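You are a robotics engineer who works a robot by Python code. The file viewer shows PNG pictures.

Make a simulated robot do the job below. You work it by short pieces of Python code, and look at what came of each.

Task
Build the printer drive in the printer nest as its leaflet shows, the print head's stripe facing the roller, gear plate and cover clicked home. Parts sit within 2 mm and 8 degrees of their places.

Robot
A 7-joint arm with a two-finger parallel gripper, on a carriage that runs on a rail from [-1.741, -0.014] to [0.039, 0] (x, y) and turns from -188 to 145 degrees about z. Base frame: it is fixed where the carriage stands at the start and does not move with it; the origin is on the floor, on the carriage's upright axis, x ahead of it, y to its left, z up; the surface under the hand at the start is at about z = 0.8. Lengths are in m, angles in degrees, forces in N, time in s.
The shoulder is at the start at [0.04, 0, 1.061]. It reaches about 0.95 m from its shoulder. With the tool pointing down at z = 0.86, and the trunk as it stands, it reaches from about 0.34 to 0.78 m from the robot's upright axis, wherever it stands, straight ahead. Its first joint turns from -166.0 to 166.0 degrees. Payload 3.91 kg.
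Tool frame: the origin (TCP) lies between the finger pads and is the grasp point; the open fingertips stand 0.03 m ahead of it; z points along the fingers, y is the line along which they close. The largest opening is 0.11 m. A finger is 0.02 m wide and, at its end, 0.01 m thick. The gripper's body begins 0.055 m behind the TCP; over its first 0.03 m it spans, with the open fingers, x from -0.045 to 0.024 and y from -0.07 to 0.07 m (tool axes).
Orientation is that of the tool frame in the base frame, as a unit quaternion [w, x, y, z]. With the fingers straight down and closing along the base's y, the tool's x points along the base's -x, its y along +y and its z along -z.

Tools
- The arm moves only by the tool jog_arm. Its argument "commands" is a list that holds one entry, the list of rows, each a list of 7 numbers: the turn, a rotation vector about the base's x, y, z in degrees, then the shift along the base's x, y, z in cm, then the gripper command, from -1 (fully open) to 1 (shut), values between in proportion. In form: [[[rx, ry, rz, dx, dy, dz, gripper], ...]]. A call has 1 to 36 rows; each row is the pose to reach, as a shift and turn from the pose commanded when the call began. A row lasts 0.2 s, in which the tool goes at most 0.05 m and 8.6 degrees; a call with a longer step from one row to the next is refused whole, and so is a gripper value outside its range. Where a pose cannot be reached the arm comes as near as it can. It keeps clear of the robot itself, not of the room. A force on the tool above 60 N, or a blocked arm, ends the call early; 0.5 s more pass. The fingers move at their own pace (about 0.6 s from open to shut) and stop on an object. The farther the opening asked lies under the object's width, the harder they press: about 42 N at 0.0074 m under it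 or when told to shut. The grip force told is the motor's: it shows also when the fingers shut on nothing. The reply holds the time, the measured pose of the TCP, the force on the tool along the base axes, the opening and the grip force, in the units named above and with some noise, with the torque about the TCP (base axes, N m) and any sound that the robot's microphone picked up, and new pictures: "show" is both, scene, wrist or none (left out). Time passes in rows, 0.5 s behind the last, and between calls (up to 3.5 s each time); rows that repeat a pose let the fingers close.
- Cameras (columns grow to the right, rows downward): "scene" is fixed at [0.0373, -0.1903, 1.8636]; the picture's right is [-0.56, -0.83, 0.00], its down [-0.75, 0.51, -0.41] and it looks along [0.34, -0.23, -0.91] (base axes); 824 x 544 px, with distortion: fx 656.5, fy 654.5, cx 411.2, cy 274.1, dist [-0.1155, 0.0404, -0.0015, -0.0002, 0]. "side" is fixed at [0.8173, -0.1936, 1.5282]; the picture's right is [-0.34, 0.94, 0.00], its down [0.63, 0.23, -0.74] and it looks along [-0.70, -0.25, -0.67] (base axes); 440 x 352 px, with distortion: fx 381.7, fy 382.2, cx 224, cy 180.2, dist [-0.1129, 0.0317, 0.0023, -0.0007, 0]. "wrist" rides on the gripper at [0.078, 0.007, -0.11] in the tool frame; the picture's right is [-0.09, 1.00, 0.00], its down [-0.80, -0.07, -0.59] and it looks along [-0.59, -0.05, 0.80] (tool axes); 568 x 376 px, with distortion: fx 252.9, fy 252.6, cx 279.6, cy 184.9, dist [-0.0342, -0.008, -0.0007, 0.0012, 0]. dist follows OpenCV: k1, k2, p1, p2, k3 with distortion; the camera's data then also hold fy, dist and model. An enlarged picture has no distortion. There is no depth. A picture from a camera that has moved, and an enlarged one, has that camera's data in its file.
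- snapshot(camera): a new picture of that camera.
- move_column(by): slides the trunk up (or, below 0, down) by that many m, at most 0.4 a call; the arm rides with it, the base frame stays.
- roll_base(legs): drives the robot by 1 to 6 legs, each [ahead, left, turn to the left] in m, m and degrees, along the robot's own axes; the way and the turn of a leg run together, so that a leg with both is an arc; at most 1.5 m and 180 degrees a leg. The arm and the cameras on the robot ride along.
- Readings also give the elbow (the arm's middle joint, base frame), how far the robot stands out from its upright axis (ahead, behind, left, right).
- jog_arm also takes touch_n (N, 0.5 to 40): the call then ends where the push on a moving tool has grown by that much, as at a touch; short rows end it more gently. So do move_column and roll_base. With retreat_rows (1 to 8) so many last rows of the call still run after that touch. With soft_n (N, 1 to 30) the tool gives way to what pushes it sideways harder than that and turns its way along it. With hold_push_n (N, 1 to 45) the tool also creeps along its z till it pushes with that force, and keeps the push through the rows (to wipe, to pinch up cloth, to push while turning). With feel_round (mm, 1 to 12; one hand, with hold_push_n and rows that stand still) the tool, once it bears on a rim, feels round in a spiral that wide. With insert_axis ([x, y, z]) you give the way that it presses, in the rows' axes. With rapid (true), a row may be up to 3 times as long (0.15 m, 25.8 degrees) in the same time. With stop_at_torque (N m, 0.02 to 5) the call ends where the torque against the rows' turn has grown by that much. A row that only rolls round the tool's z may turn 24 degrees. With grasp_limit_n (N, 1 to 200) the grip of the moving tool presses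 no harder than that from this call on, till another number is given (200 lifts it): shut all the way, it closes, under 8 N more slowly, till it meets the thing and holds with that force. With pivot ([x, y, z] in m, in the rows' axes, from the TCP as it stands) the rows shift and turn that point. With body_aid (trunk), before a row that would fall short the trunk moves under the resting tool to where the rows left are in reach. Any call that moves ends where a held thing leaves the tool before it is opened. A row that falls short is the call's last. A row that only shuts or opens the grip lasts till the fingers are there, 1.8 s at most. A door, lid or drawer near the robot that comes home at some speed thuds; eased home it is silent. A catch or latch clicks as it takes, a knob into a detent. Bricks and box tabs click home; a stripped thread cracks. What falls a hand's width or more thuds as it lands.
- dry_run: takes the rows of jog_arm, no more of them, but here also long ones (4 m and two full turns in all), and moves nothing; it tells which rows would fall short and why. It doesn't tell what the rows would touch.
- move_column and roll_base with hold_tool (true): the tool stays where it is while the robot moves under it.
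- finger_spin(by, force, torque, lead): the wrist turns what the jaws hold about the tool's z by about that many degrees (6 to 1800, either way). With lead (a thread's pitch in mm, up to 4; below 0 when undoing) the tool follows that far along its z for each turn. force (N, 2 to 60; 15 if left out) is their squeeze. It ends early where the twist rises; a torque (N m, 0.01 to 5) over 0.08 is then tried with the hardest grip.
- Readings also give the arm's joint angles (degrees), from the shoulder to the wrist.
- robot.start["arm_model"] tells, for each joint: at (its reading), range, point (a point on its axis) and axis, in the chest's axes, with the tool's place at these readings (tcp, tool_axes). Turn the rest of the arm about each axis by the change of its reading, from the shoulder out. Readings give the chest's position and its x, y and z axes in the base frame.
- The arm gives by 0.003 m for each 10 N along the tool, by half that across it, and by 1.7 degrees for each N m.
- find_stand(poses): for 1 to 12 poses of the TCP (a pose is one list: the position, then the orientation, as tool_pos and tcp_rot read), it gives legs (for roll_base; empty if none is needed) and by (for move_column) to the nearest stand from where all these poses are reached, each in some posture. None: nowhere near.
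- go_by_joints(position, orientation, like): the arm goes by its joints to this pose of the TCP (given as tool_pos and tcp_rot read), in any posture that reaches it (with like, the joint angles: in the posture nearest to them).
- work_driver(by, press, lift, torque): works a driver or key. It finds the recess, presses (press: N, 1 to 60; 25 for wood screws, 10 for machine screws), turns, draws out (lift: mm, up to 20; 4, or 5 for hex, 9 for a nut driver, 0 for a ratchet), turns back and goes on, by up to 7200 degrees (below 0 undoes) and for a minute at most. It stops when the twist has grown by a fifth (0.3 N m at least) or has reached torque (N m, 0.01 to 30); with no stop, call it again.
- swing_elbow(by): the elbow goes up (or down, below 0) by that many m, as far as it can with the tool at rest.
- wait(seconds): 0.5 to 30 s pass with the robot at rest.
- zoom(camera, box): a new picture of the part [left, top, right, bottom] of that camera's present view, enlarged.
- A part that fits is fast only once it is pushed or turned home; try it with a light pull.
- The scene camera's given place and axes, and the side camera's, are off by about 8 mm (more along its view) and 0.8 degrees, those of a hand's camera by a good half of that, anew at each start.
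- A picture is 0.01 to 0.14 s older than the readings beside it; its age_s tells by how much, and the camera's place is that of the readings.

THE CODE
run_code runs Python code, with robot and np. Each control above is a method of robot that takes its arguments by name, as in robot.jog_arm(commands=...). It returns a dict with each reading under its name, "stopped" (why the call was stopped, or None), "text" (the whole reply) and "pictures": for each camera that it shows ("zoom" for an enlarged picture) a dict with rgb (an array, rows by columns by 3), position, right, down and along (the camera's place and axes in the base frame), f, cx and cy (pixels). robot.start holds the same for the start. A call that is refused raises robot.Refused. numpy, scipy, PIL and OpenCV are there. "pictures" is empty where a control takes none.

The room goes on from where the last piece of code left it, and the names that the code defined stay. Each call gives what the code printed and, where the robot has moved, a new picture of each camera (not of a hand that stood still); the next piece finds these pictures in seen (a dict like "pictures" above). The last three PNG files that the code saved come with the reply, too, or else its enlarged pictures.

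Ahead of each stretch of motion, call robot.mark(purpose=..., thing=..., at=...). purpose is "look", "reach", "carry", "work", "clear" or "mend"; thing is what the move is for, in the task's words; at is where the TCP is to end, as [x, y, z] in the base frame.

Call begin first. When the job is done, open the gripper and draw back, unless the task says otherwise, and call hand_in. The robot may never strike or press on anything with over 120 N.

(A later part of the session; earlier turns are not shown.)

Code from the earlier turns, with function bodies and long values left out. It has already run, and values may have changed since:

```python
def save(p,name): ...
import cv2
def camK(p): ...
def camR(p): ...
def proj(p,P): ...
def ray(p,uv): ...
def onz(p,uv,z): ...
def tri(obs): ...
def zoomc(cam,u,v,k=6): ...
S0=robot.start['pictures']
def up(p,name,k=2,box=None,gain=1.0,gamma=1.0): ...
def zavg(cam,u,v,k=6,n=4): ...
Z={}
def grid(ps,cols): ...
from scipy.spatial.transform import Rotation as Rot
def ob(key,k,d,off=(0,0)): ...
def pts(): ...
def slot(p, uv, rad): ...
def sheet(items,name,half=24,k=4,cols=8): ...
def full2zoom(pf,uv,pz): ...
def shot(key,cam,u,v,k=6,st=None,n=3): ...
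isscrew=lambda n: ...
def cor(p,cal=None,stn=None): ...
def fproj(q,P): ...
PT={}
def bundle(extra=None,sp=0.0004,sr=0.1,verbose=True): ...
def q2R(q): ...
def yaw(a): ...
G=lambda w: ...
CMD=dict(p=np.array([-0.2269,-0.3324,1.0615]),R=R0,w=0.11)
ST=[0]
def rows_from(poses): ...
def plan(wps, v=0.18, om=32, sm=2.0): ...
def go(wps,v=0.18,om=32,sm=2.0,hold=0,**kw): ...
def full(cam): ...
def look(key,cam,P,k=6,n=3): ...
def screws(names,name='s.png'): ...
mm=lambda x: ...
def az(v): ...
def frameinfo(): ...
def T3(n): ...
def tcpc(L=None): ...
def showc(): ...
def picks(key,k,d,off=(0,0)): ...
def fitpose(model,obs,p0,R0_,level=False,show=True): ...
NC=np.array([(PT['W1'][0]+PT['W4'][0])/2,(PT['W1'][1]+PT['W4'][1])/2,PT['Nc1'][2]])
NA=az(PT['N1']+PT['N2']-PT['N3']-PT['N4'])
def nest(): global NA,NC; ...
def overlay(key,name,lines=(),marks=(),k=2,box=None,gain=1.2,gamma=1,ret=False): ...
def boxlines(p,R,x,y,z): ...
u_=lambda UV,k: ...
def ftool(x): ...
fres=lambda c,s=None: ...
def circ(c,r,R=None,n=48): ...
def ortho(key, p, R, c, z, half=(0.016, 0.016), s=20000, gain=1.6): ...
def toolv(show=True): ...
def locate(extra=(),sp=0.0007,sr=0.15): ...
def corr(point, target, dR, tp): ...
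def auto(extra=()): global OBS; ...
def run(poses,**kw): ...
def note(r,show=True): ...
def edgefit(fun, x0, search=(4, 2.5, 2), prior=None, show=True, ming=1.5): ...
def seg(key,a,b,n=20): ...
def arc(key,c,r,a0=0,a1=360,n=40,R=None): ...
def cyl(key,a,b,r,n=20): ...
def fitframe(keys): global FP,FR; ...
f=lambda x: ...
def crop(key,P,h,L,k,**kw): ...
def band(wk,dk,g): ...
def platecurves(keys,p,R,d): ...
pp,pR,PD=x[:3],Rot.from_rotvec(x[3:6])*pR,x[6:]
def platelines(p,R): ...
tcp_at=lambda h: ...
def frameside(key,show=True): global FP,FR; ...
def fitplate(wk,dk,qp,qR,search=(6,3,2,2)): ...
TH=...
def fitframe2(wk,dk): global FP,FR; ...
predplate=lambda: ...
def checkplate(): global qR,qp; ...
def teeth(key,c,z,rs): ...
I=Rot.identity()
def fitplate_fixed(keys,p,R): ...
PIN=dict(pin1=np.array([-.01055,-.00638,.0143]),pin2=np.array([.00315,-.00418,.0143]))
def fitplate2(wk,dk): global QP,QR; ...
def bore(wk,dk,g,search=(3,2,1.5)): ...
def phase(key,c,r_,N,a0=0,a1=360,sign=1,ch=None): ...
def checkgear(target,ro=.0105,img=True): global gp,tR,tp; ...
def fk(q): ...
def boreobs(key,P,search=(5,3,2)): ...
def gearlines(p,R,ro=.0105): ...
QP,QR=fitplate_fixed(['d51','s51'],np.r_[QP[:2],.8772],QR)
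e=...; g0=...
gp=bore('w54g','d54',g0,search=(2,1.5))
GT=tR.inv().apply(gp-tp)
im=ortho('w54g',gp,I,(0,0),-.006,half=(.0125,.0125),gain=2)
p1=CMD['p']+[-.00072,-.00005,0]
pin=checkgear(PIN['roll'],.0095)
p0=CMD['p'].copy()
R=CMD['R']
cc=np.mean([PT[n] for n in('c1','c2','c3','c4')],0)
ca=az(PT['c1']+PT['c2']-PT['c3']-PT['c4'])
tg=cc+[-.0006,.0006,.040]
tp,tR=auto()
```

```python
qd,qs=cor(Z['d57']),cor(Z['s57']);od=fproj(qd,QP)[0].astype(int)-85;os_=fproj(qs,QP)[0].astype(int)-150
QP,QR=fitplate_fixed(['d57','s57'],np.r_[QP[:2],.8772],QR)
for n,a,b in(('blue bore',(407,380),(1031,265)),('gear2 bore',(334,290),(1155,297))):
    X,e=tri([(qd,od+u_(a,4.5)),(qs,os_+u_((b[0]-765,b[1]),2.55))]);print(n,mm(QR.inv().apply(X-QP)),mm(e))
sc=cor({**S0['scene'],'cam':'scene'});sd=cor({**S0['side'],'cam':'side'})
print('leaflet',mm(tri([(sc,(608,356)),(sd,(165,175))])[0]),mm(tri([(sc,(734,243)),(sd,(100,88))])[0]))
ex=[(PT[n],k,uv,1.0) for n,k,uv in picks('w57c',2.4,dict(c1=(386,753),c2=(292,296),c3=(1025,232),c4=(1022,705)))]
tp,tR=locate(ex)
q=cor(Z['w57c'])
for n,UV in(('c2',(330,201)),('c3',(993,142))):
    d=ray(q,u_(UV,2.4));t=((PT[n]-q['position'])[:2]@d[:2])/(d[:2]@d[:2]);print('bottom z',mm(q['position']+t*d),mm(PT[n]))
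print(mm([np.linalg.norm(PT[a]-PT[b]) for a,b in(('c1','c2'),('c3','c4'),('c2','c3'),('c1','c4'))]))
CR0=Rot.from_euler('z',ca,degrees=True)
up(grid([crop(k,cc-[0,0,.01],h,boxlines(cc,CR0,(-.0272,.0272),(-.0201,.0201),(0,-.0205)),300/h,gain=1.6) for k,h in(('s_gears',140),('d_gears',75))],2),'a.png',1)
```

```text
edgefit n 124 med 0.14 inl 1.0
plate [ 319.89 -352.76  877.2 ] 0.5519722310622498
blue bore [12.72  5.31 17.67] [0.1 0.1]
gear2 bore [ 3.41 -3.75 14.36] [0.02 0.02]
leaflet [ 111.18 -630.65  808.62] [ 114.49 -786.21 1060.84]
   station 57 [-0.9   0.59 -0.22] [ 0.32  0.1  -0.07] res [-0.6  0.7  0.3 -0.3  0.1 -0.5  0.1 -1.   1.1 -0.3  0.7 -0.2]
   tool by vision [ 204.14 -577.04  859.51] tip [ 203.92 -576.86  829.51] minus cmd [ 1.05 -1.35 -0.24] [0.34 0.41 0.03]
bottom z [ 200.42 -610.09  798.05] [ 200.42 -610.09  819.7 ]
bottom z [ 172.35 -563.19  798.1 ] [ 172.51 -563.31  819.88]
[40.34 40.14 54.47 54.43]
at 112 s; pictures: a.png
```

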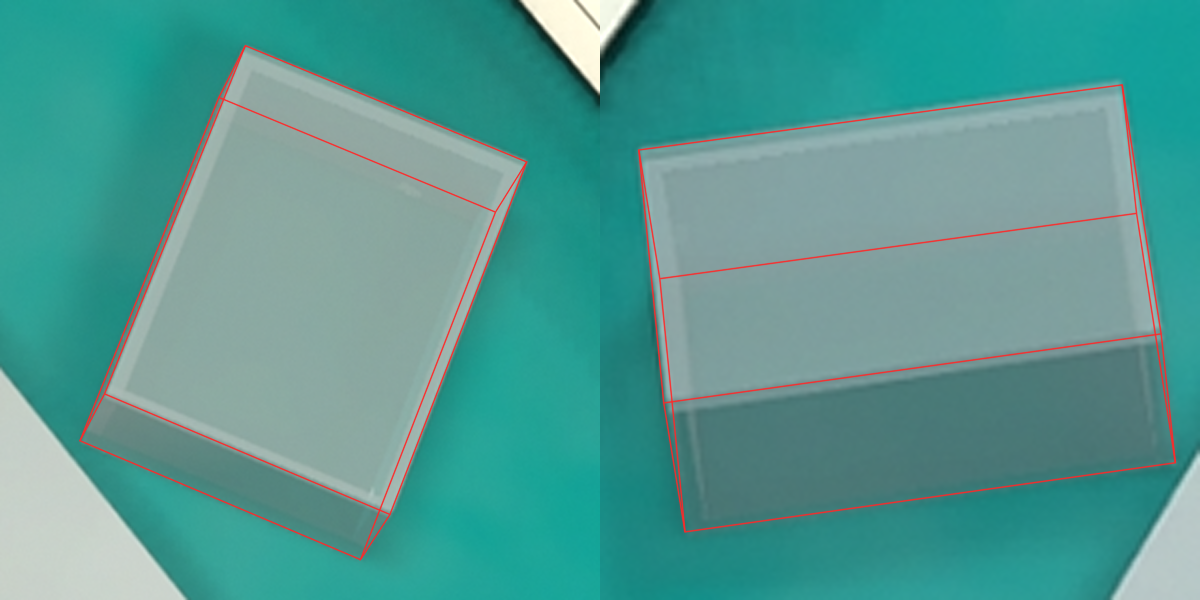

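```python
tip=tp+tR.apply([0,0,.03]);d=cc-[0,0,.0103]-tip;print(mm(d))
r=go([(CMD['p']+d*[.7,.7,1],Rot.from_rotvec([-.2,-.2,0],degrees=True)*CMD['R'],0.064,0.024)],touch_n=4);showc()
assert not r['stopped']
r=run([(CMD['p'],CMD['R'],0.0)],grasp_limit_n=25);tp,tR=auto()
assert .051<r['width']<.055
robot.mark(purpose='carry',thing='cover',at=[QP[0],QP[1],0.918])
p0=CMD['p'].copy();t2=QP+[-.0003,.0002,0];qa=np.degrees(QR.as_rotvec()[2])
wps=[(p0+[0,0.002,.03],None,None,0.07),((p0[0]+.04,p0[1]+.09,0.945),yaw(55),None),((t2[0],t2[1],0.955),yaw(90+qa),None),((t2[0],t2[1],0.940),None,None,0.04)]
dr=robot.dry_run(commands=[rows_from(plan(wps,v=.15))])['text'];print(dr);assert 'every row' in dr
r=go(wps,v=0.15);tp,tR=auto()
cp=tp+tR.apply([0,0,.0197]);cR=tR*yaw(90).inv()
def coverlines(p,R): return boxlines(p,R,(-.0272,.0272),(-.0201,.0201),(0,-.0215))
look('w60c','wrist',cp-[0,0,.02],3.2);look('d60','side',cp-[0,0,.02]);look('s60','scene',cp-[0,0,.02])
L=coverlines(cp,cR)+boxlines(QP,QR,(-PD[0],PD[0]),(-PD[1],PD[1]),(0,0))
up(grid([overlay('w60c','',L,k=2.4,gamma=.8,box=[90,0,490,376],ret=True),crop('d60',cp-[0,0,.02],112,L,4,gamma=.8)],2),'a.png',1)
```

```text
[ -0.24   0.58 -20.06]
st 58 t 113.5 pos [ 204.8 -575.8  839.8] cmd [ 202.9 -575.3  839.7] F [-0.6, 0.2, 0.4] T [0.02, 0.0, -0.02] w 0.064 0.1 stopped: None
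   cam-derived tcp [ 202.31 -575.91  840.37] minus cmd [-0.61 -0.62  0.68] [-0.05  0.02  0.07]
st 59 t 114.3 pos [ 204.7 -575.8  839.7] cmd [ 202.9 -575.3  839.7] F [-0.1, -0.8, -0.2] T [-0.01, 0.02, 0.0] w 0.0535 24.7 stopped: None
    {'mean force': [-0.05, -0.09, -0.08]}
   screws ['T3', 'T4', 'P4']
   station 59 [ 0.49 -0.26 -0.9 ] [ 0.24  0.1  -0.11] res [ 0.4  0.5 -0.8 -1.2  0.3  0.6]
   tool by vision [ 202.07 -576.33  839.21] tip [ 202.1  -576.33  809.21] minus cmd [-0.85 -1.04 -0.48] [ 0.2   0.14 -0.04]
every row is in reach
st 60 t 118.1 pos [ 322.1 -353.4  940. ] cmd [ 319.6 -352.6  940. ] F [-0.9, 0.0, -0.9] T [-0.01, -0.01, -0.04] w 0.0535 24.9 stopped: None
   screws ['N1', 'N3', 'P4']
   station 60 [0.4  1.18 0.45] [0.29 0.02 0.03] res [ 0.1  0.3 -0.2 -0.4  0.1  0.2]
   tool by vision [ 320.98 -352.35  940.12] tip [ 321.   -352.26  910.12] minus cmd [1.39 0.21 0.12] [ 0.19 -0.04 -0.11]
at 118 s; pictures: scene, wrist, side, a.png
```

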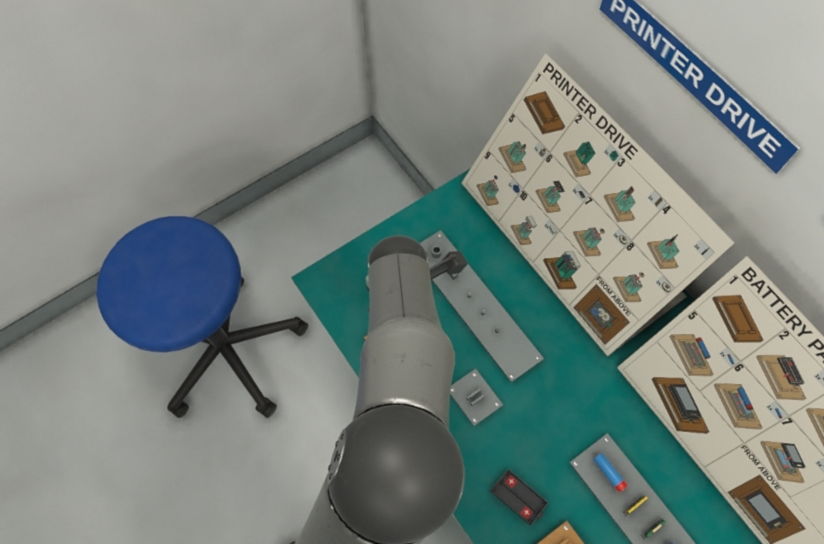

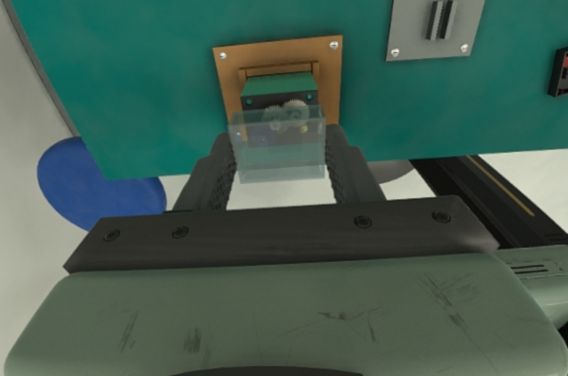

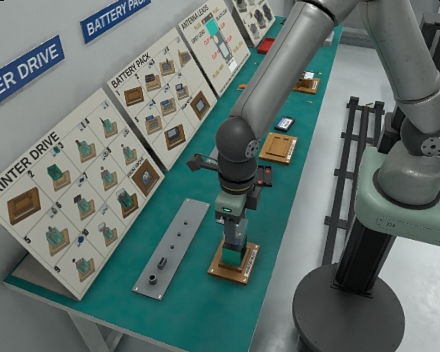

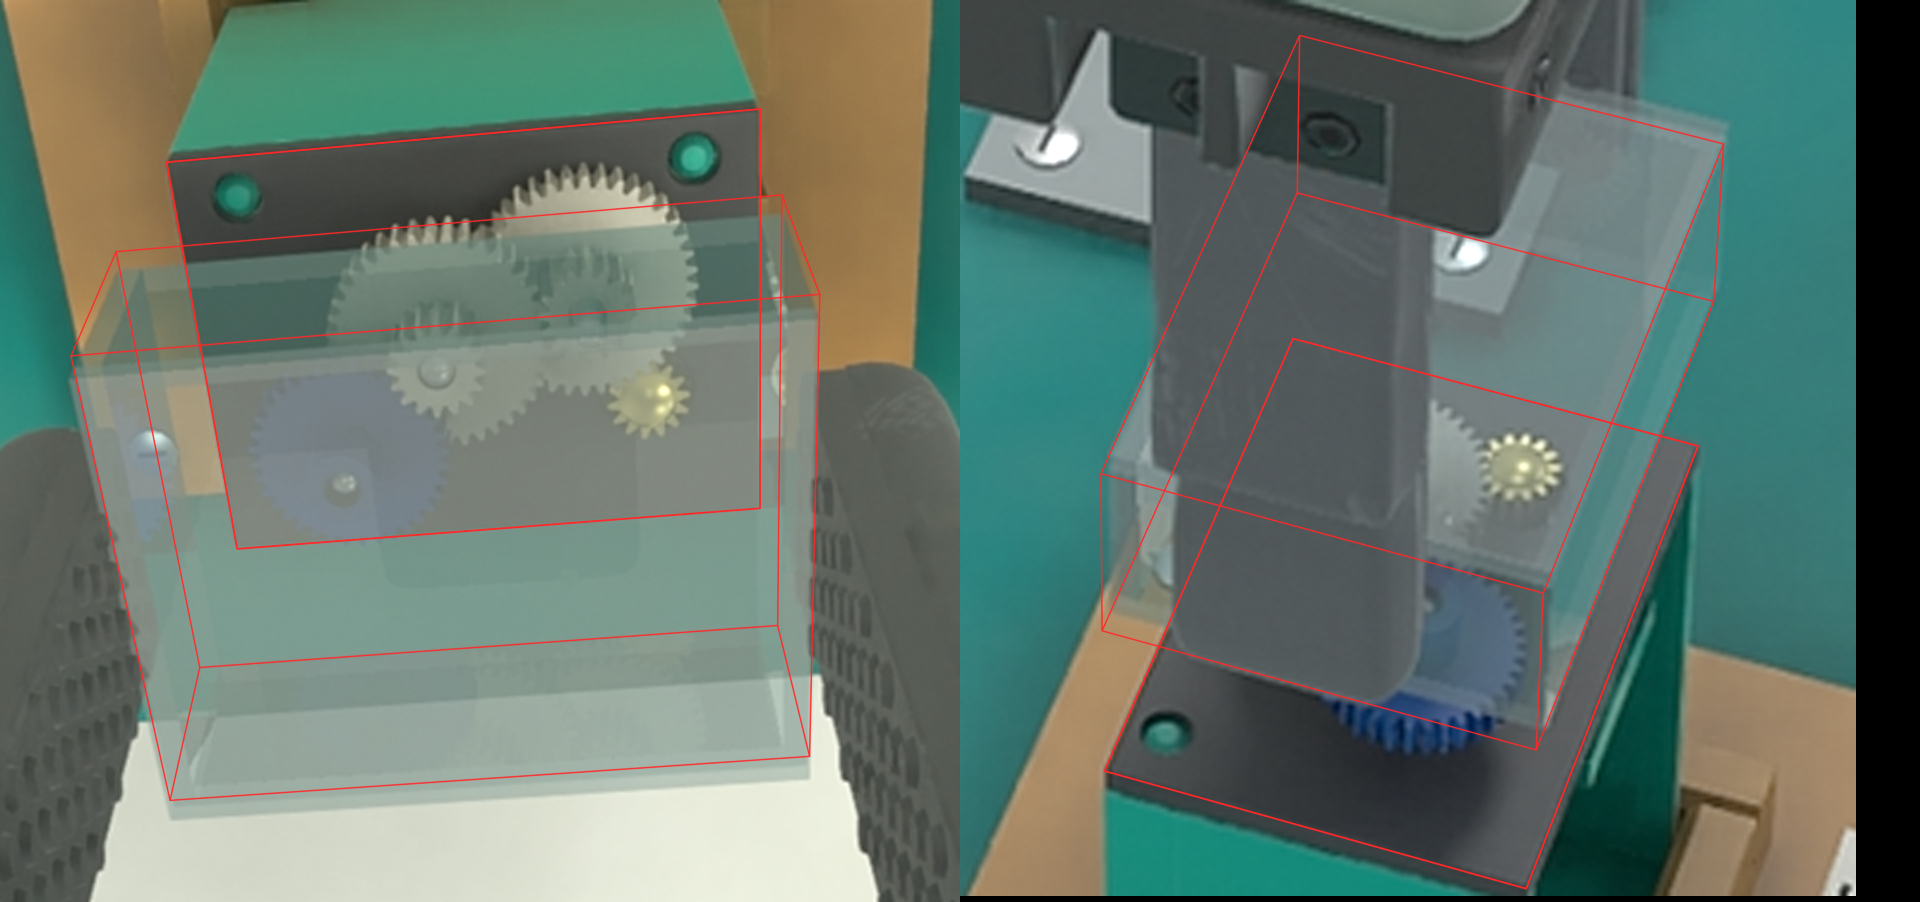

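```python
CM={f'{a}{b}{c}':np.array([sx*.0272,sy*.0201,z]) for a,sx in(('p',1),('m',-1)) for b,sy in(('p',1),('m',-1)) for c,z in(('t',0),('b',-.0215))}
od=fproj(cor(Z['d60']),cp-[0,0,.02])[0].astype(int)-112
oc=picks('w60c',2.4,dict(pmt=(69,381),mmt=(821,319),ppt=(169,821),mpt=(810,778),pmb=(117,271),mmb=(782,213)),(-216,0))+picks('d60',4,dict(mpt=(1729,124),ppt=(1550,574),pmt=(1108,455),ppb=(1543,730)),(960-4*od[0],-4*od[1]))
cp,cR=fitpose(CM,oc,cp,cR)
def fitplate3(wk,dk):
    global QP,QR
    def f(x):
        p=x[:3];R=Rot.from_euler('z',x[3]);c=lambda a,b,z=0:p+R.apply([a*PD[0],b*PD[1],z])
        return [seg(wk,c(-1,-1,-TH),c(1,-1,-TH),30),seg(wk,c(1,-1,-.004),c(1,-1,-.035)),seg(wk,c(-1,-1,-.004),c(-1,-1,-.035)),seg(dk,c(1,-1,-TH),c(1,1,-TH),30),seg(dk,c(1,-1,-.004),c(1,-1,-.035)),seg(dk,c(-1,1,-.012),c(-1,1,-.04))]
    x=edgefit(f,np.r_[QP,QR.as_rotvec()[2]],search=(3,2,2),prior=np.array([1,1,.0001,1]));QP=x[:3];QR=Rot.from_euler('z',x[3]);print('plate',mm(QP),np.degrees(x[3]))
fitplate3('w60c','d60')
CIT=(tR.inv().apply(cp-tp),tR.inv()*cR);print(mm(CIT[0]))
cb=cp+cR.apply([0,0,-.0215]);print('rim',mm(cb))
L=coverlines(cp,cR)+boxlines(QP,QR,(-PD[0],PD[0]),(-PD[1],PD[1]),(0,0))
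up(grid([overlay('w60c','',L,k=1.8,gamma=.8,box=[90,0,490,376],ret=True),crop('d60',cp-[0,0,.02],112,L,3,gamma=.8)],2),'a.png',1)
```

```text
pose [ 320.97 -351.57  922.94] [-0.12  0.01  0.52] res [-1.1 -0.5  1.4 -0.7 -0.4  1.1  1.4  0.5 -1.9 -0.3  1.5 -0.2  0.7  0.7  0.6  0.7  0.2  0.3  0.2  1. ]
   edgefit n 144 med 0.21 inl 0.98
plate [ 319.96 -352.82  877.14] 0.7447515299213243
[-0.73  0.02 17.19]
rim [ 320.96 -351.61  901.44]
at 118 s; pictures: a.png
```

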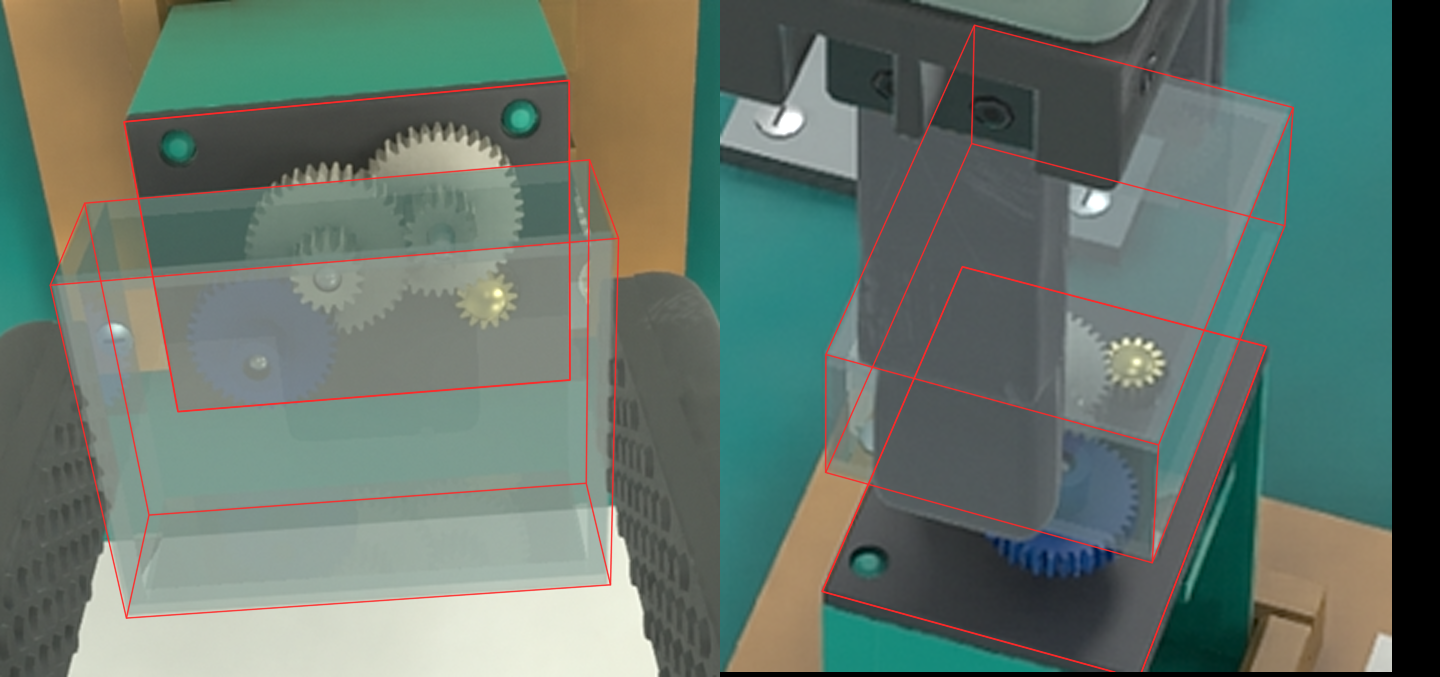

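```python
p1=CMD['p']+[-.0008,-.00115,0]
r=go([(p1+[0,0,-.005],yaw(90+qa+.1),None,0.012),(p1+[0,0,-.0185],None,None,0.018)],touch_n=3.5)
def checkcover():
    global cp,cR,tp,tR
    tp,tR=auto();wk,dk='w%dc'%ST[0],'d%d'%ST[0];p0_,R0_=tp+tR.apply(CIT[0]),tR*CIT[1]
    look(wk,'wrist',p0_-[0,0,.022],3.0);look(dk,'side',p0_-[0,0,.025])
    def f(x):
        R=Rot.from_rotvec(x[3:])*R0_;c=lambda n:x[:3]+R.apply(CM[n]);m=lambda a,b,t:c(a)*(1-t)+c(b)*t
        return [seg(wk,c('ppt'),c('mpt'),30),seg(wk,c('pmb'),c('mmb'),30),seg(wk,c('pmt'),c('pmb')),seg(wk,c('mmt'),c('mmb')),seg(dk,c('pmt'),c('pmb')),seg(dk,c('mpt'),c('mpb')),seg(dk,c('mpt'),m('mpt','mmt',.2),10),seg(dk,c('ppb'),c('mpb'))]
    x=edgefit(f,np.r_[p0_,0,0,0],search=(3,2,2),prior=np.array([.001]*3+[.003]*3),ming=1);cp,cR=x[:3],Rot.from_rotvec(x[3:])*R0_
    fitplate3(wk,dk);cb=cp+cR.apply([0,0,-.0215]);print('pred',mm(p0_),'cover',mm(cp),np.round(cR.as_euler('xyz',degrees=True),2),'rim - plate',mm(cb-QP))
    L=coverlines(cp,cR)
    up(grid([overlay(wk,'',[],k=2,gamma=.8,box=[90,0,490,376],ret=True,marks=[cp+cR.apply(v) for v in CM.values()]),crop(dk,cp-[0,0,.02],107,[],3.5,gamma=.8,marks=[cp+cR.apply(v) for v in CM.values()])],2),'a.png',1)
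checkcover()
```

```text
st 61 t 120.0 pos [ 319.9 -353.6  922.7] cmd [ 318.8 -353.7  921.5] F [1.6, 0.0, 0.7] T [-0.02, -0.01, 0.0] w 0.0535 24.7 stopped: None
   screws ['N1', 'N3', 'P4']
   station 61 [-0.11  0.74  0.  ] [ 0.22  0.01 -0.06] res [ 0.1  0.7 -0.1 -1.5 -0.   0.7]
   tool by vision [ 318.55 -353.51  923.21] tip [ 318.6  -353.45  893.21] minus cmd [-0.24  0.2   1.71] [ 0.13 -0.09 -0.26]
   edgefit n 153 med 0.18 inl 0.93
   edgefit n 144 med 0.18 inl 0.91
plate [ 319.88 -352.83  877.15] 0.8762807399924459
pred [ 318.56 -352.74  906.02] cover [ 318.37 -352.84  905.91] [-0.18  0.56  0.63] rim - plate [-1.72 -0.09  7.26]
at 120 s; pictures: scene, wrist, side, a.png
```

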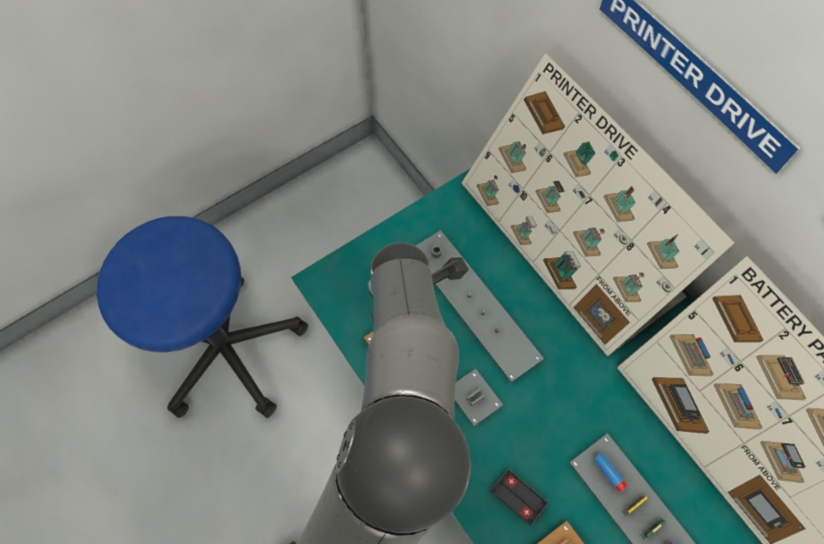

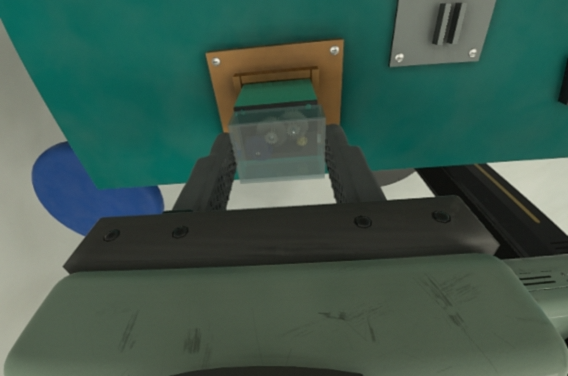

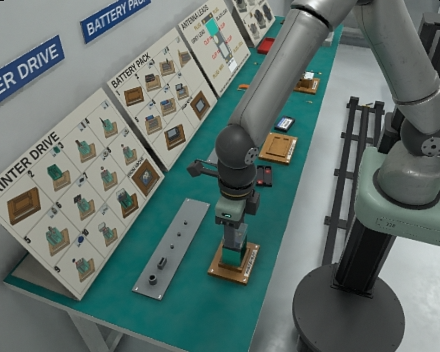

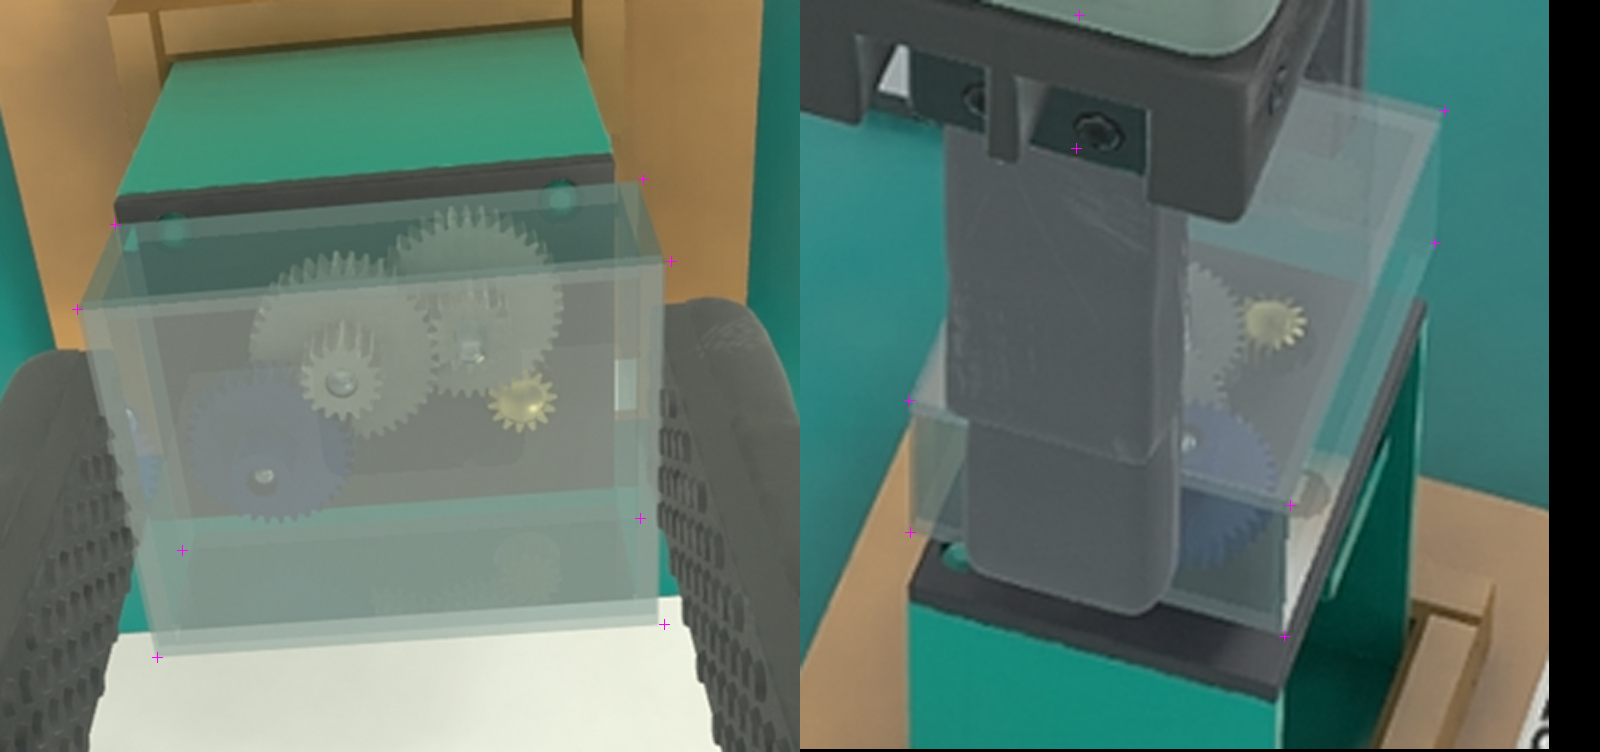

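```python
CM={k:v*[27/27.2,19.9/20.1,1] for k,v in CM.items()}
p1=CMD['p']+[.00095,0,0]
r=go([(p1+[0,0,-.002],None,None,0.004),(p1+[0,0,-.0080],None,None,0.006)],touch_n=5)
checkcover()
```

```text
st 62 t 122.7 pos [ 322.1 -353.5  916.6] cmd [ 319.7 -353.7  916.8] F [-0.4, 0.3, 0.1] T [0.0, -0.06, 0.0] w 0.0535 24.6 stopped: stopped in row 10: the force on the tool changed by as much as was asked; the commanded pose now lies on the row's line, as far along as the tool got
    {'heard': 'snap'}
   screws ['N1', 'N3', 'P4']
   station 62 [-0.48  1.6  -0.77] [ 0.28 -0.   -0.12] res [ 0.1  0.5  0.  -1.  -0.1  0.5]
   tool by vision [ 320.1  -353.04  916.28] tip [ 320.19 -352.99  886.28] minus cmd [ 0.35  0.67 -0.49] [ 0.09 -0.17 -0.25]
   edgefit n 164 med 0.23 inl 0.82
   edgefit n 131 med 0.26 inl 0.89
plate [ 320.08 -352.39  877.14] 0.5326683137409581
pred [ 320.13 -352.28  899.09] cover [ 320.23 -352.47  897.77] [ 0.8  -0.01  0.39] rim - plate [ 0.15  0.22 -0.87]
at 123 s; pictures: scene, wrist, side, a.png
```

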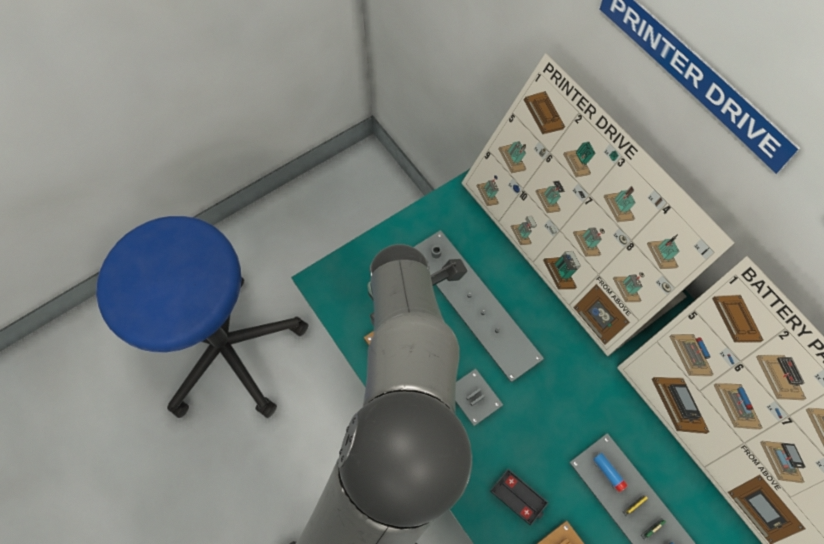

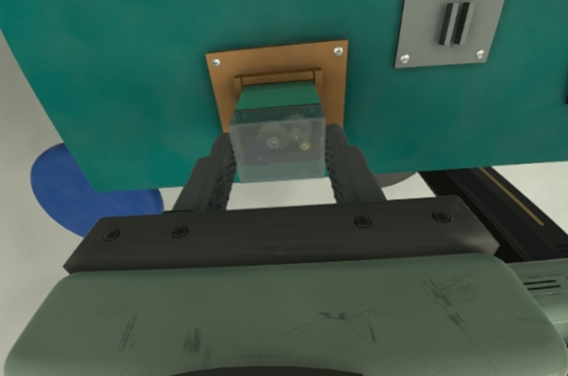

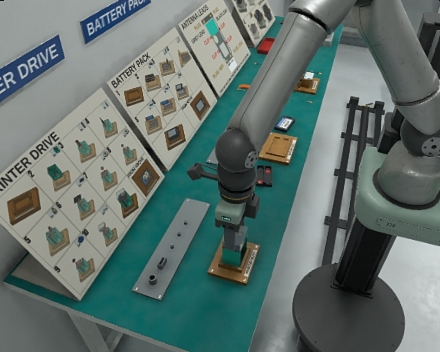

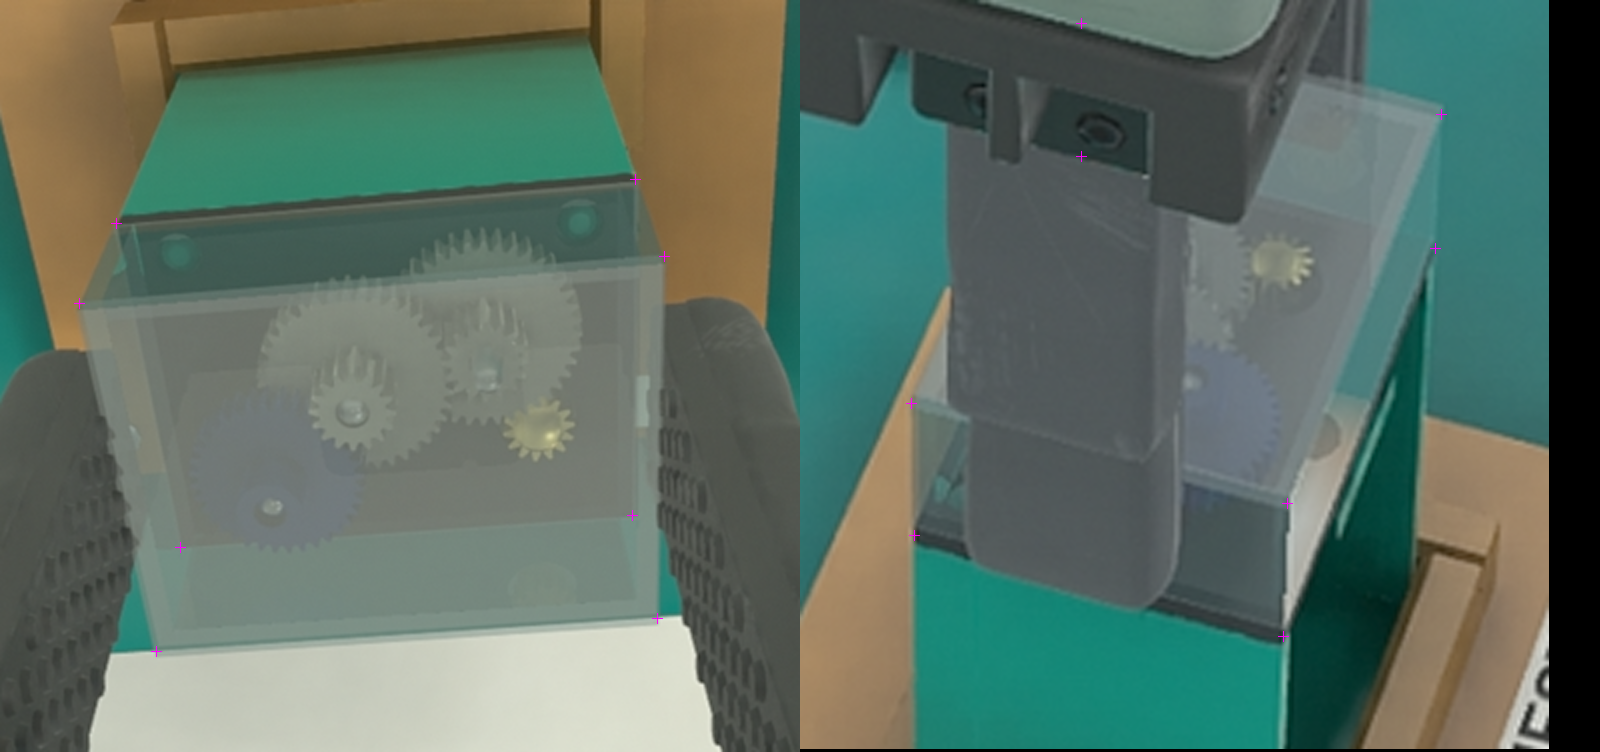

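```python
robot.mark(purpose='work',thing='cover',at=list(tp))
p0=CMD['p'].copy();R=CMD['R']
r=run([(p0+[0,0,z],R,0.0) for z in(-.0016,-.0032,-.0032,-.0012,.0005,.0017)]);tp,tR=auto()
look('w63c','wrist',QP+[0,0,.0],3.0);look('d63','side',QP-[0,0,.003])
mk=[QP+QR.apply([a*.027,b*.0199,-TH]) for a,b in((1,1),(1,-1),(-1,1))]
up(grid([crop(k,QP+[.01,0,-.01],(90,100),[],4,gamma=.8,marks=mk) for k in('d62','d63')],2),'a.png',1)
```

```text
st 63 t 124.2 pos [ 320.7 -354.1  916.4] cmd [ 319.7 -353.7  918.5] F [1.9, 0.5, -1.7] T [0.07, -0.24, 0.03] w 0.0535 25.1 stopped: None
   screws ['N1', 'N3', 'P4']
   station 63 [-1.58  1.83 -1.02] [ 0.3   0.03 -0.03] res [ 0.1  0.7  0.1 -1.3 -0.2  0.6]
   tool by vision [ 319.48 -353.82  916.68] tip [ 319.7  -353.61  886.68] minus cmd [-0.27 -0.11 -1.8 ] [ 0.39 -0.43 -0.23]
at 124 s; pictures: scene, wrist, side, a.png
```

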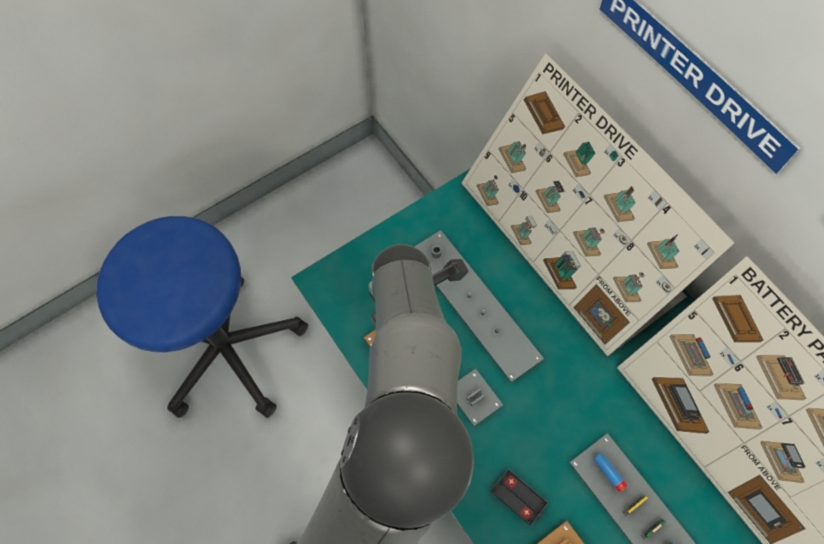

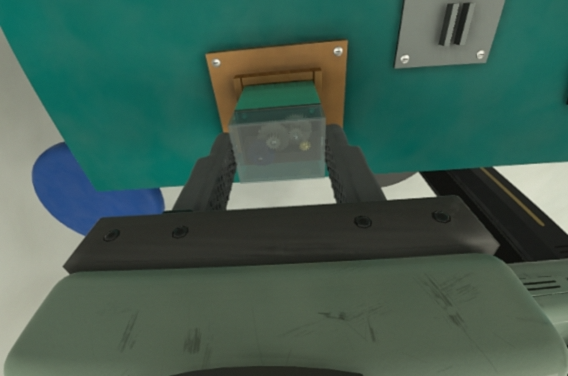

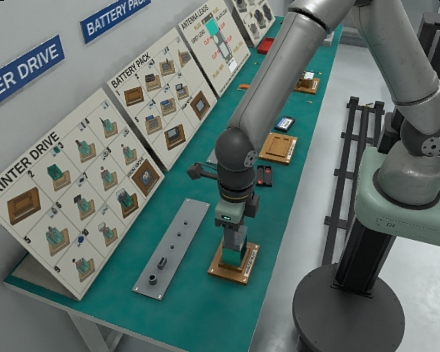

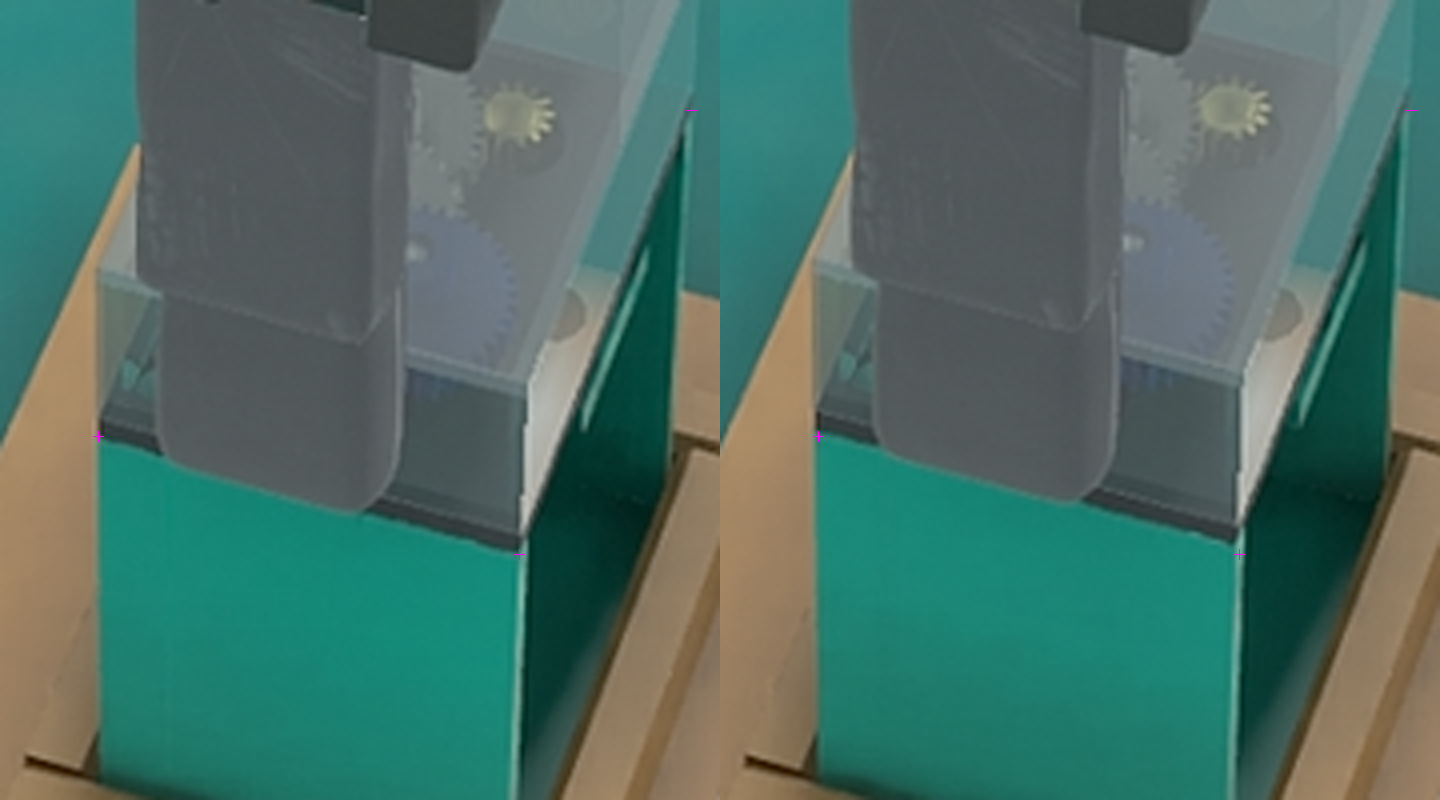

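```python
p0=CMD['p'].copy();R=CMD['R'];p1=p0+[.0002,0,-.0015]
end=np.array([0.235,-0.43,1.03])
robot.mark(purpose='clear',thing='cover',at=list(end))
r=run([(p1,R,0.0),(p1,R,0.068)])
r=go([((p1[0],p1[1],0.965),None,0.08,0.08),(end,None,0.10)],v=0.16);tp,tR=auto()
look('dE','side',QP-[0,0,.02]);look('sE','scene',QP-[0,0,.02]);look('wE','wrist',QP-[0,0,.015],5)
up(grid([crop('dE',QP-[0,0,.02],(130,150),[],3),crop('sE',QP-[0,0,.02],(195,225),[],2)],2),'a.png',1);up(Z['wE'],'b.png',2)
```

```text
st 64 t 124.8 pos [ 321.3 -352.8  915.7] cmd [ 319.9 -353.7  917. ] F [1.0, -0.3, -0.6] T [0.02, 0.02, 0.03] w 0.0683 0.1 stopped: None
st 65 t 127.3 pos [ 235.7 -429.1 1029.2] cmd [ 235. -430. 1030.] F [0.6, -0.3, 0.6] T [-0.03, 0.02, -0.03] w 0.0993 0.1 stopped: None
   screws ['N1', 'N3', 'N4', 'T2', 'T4', 'P1', 'P4', 'U2']
   station 65 [-1.54 -0.63 -0.35] [0.48 0.03 0.  ] res [ 0.8  0.3  0.5  0.4  0.9  1.   0.1 -1.5  1.7 -0.6 -1.3 -0.3 -2.3  4.5 -0.7 -1.6]
   tool by vision [ 234.78 -430.96 1029.16] tip [ 234.93 -430.7   999.16] minus cmd [-0.22 -0.96 -0.84] [ 0.5  -0.28 -0.19]
at 127 s; pictures: scene, wrist, side, a.png, b.png
```

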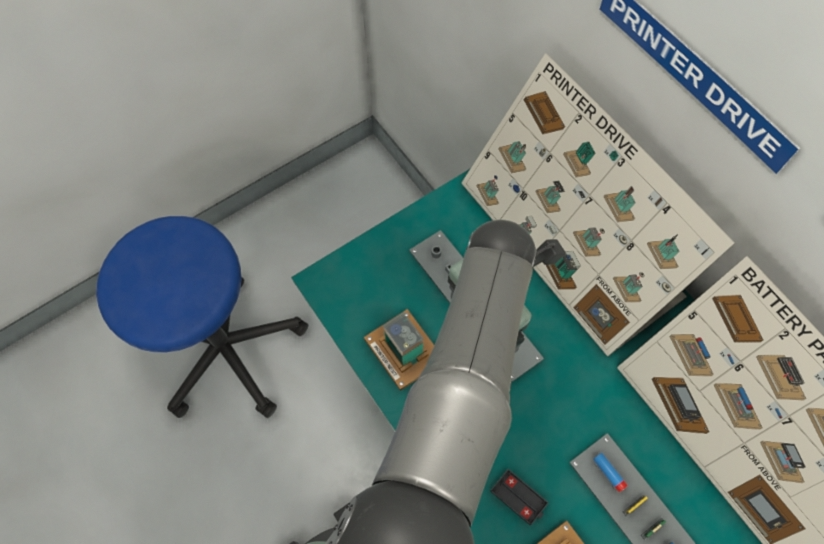

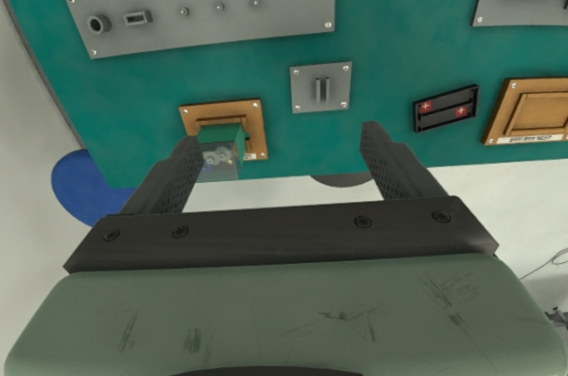

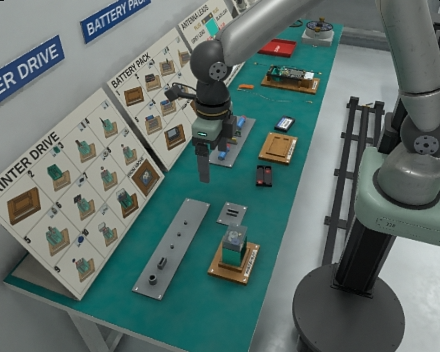

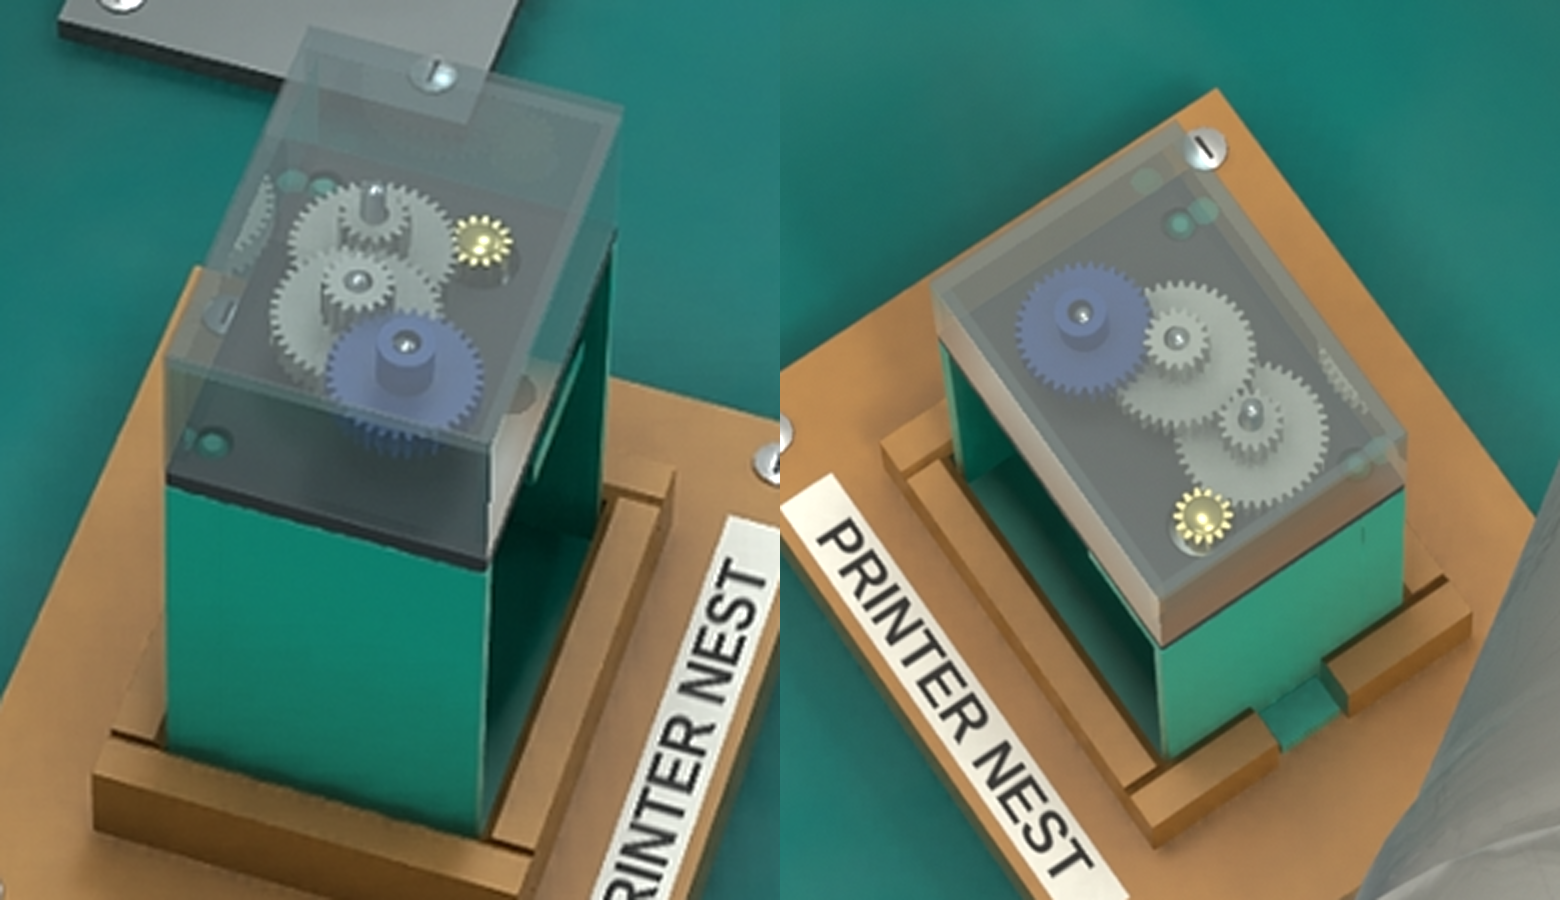

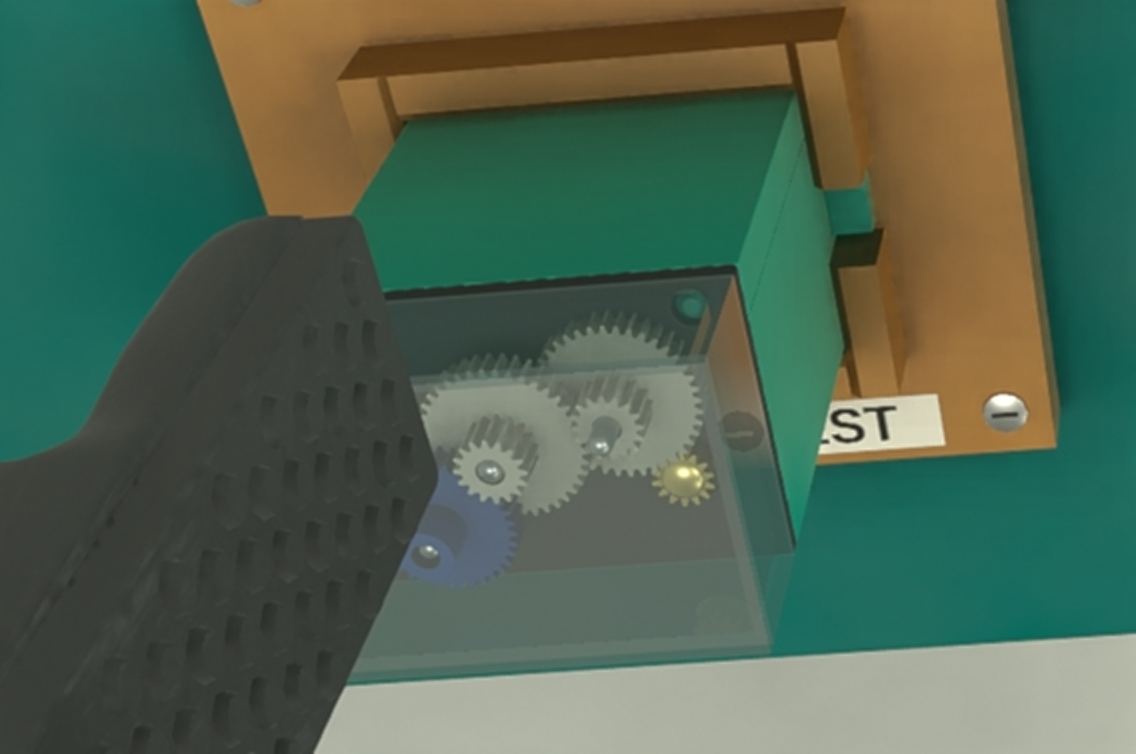

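```python
qd,qs=cor(Z['dE']),cor(Z['sE']);od=fproj(qd,QP-[0,0,.02])[0].astype(int)-[130,150];os_=fproj(qs,QP-[0,0,.02])[0].astype(int)-[195,225]
NR=Rot.from_euler('z',NA,degrees=True);O=np.r_[NC[:2],.8772]
for n,a,b in(('blue bore',(406,342),(1082,312)),('gear2 pin',(358,281),(1178,338)),('pin1 tip',(375,191),(1252,407)),('pinion',(482,240),(1203,515)),('cover +x+y',(492,444),(931,289)),('cover +x-y',(163,356),(1181,122)),('cover -x+y',(625,105),(1157,599)),('cover -x-y',(307,26),(1409,431))):
    X,e=tri([(qd,od+u_(a,3)),(qs,os_+u_((b[0]-780,b[1]),2))]);print(n,mm(NR.inv().apply(X-O)),mm(e))
```

```text
blue bore [12.58  4.68 17.81] [0.03 0.03]
gear2 pin [ 3.15 -4.32 14.53] [0.06 0.06]
pin1 tip [-10.57  -6.77  14.73] [0.17 0.17]
pinion [-16.28   5.31   3.88] [0.14 0.14]
cover +x+y [25.93 19.62 20.88] [0.26 0.26]
cover +x-y [ 26.29 -20.83  20.9 ] [0.11 0.11]
cover -x+y [-27.18  19.58  22.27] [0.06 0.06]
cover -x-y [-27.1  -20.87  21.58] [0. 0.]
at 127 s; pictures: none, as the robot has not moved
```

Request:
hand_in()

```text
Handed in.
```

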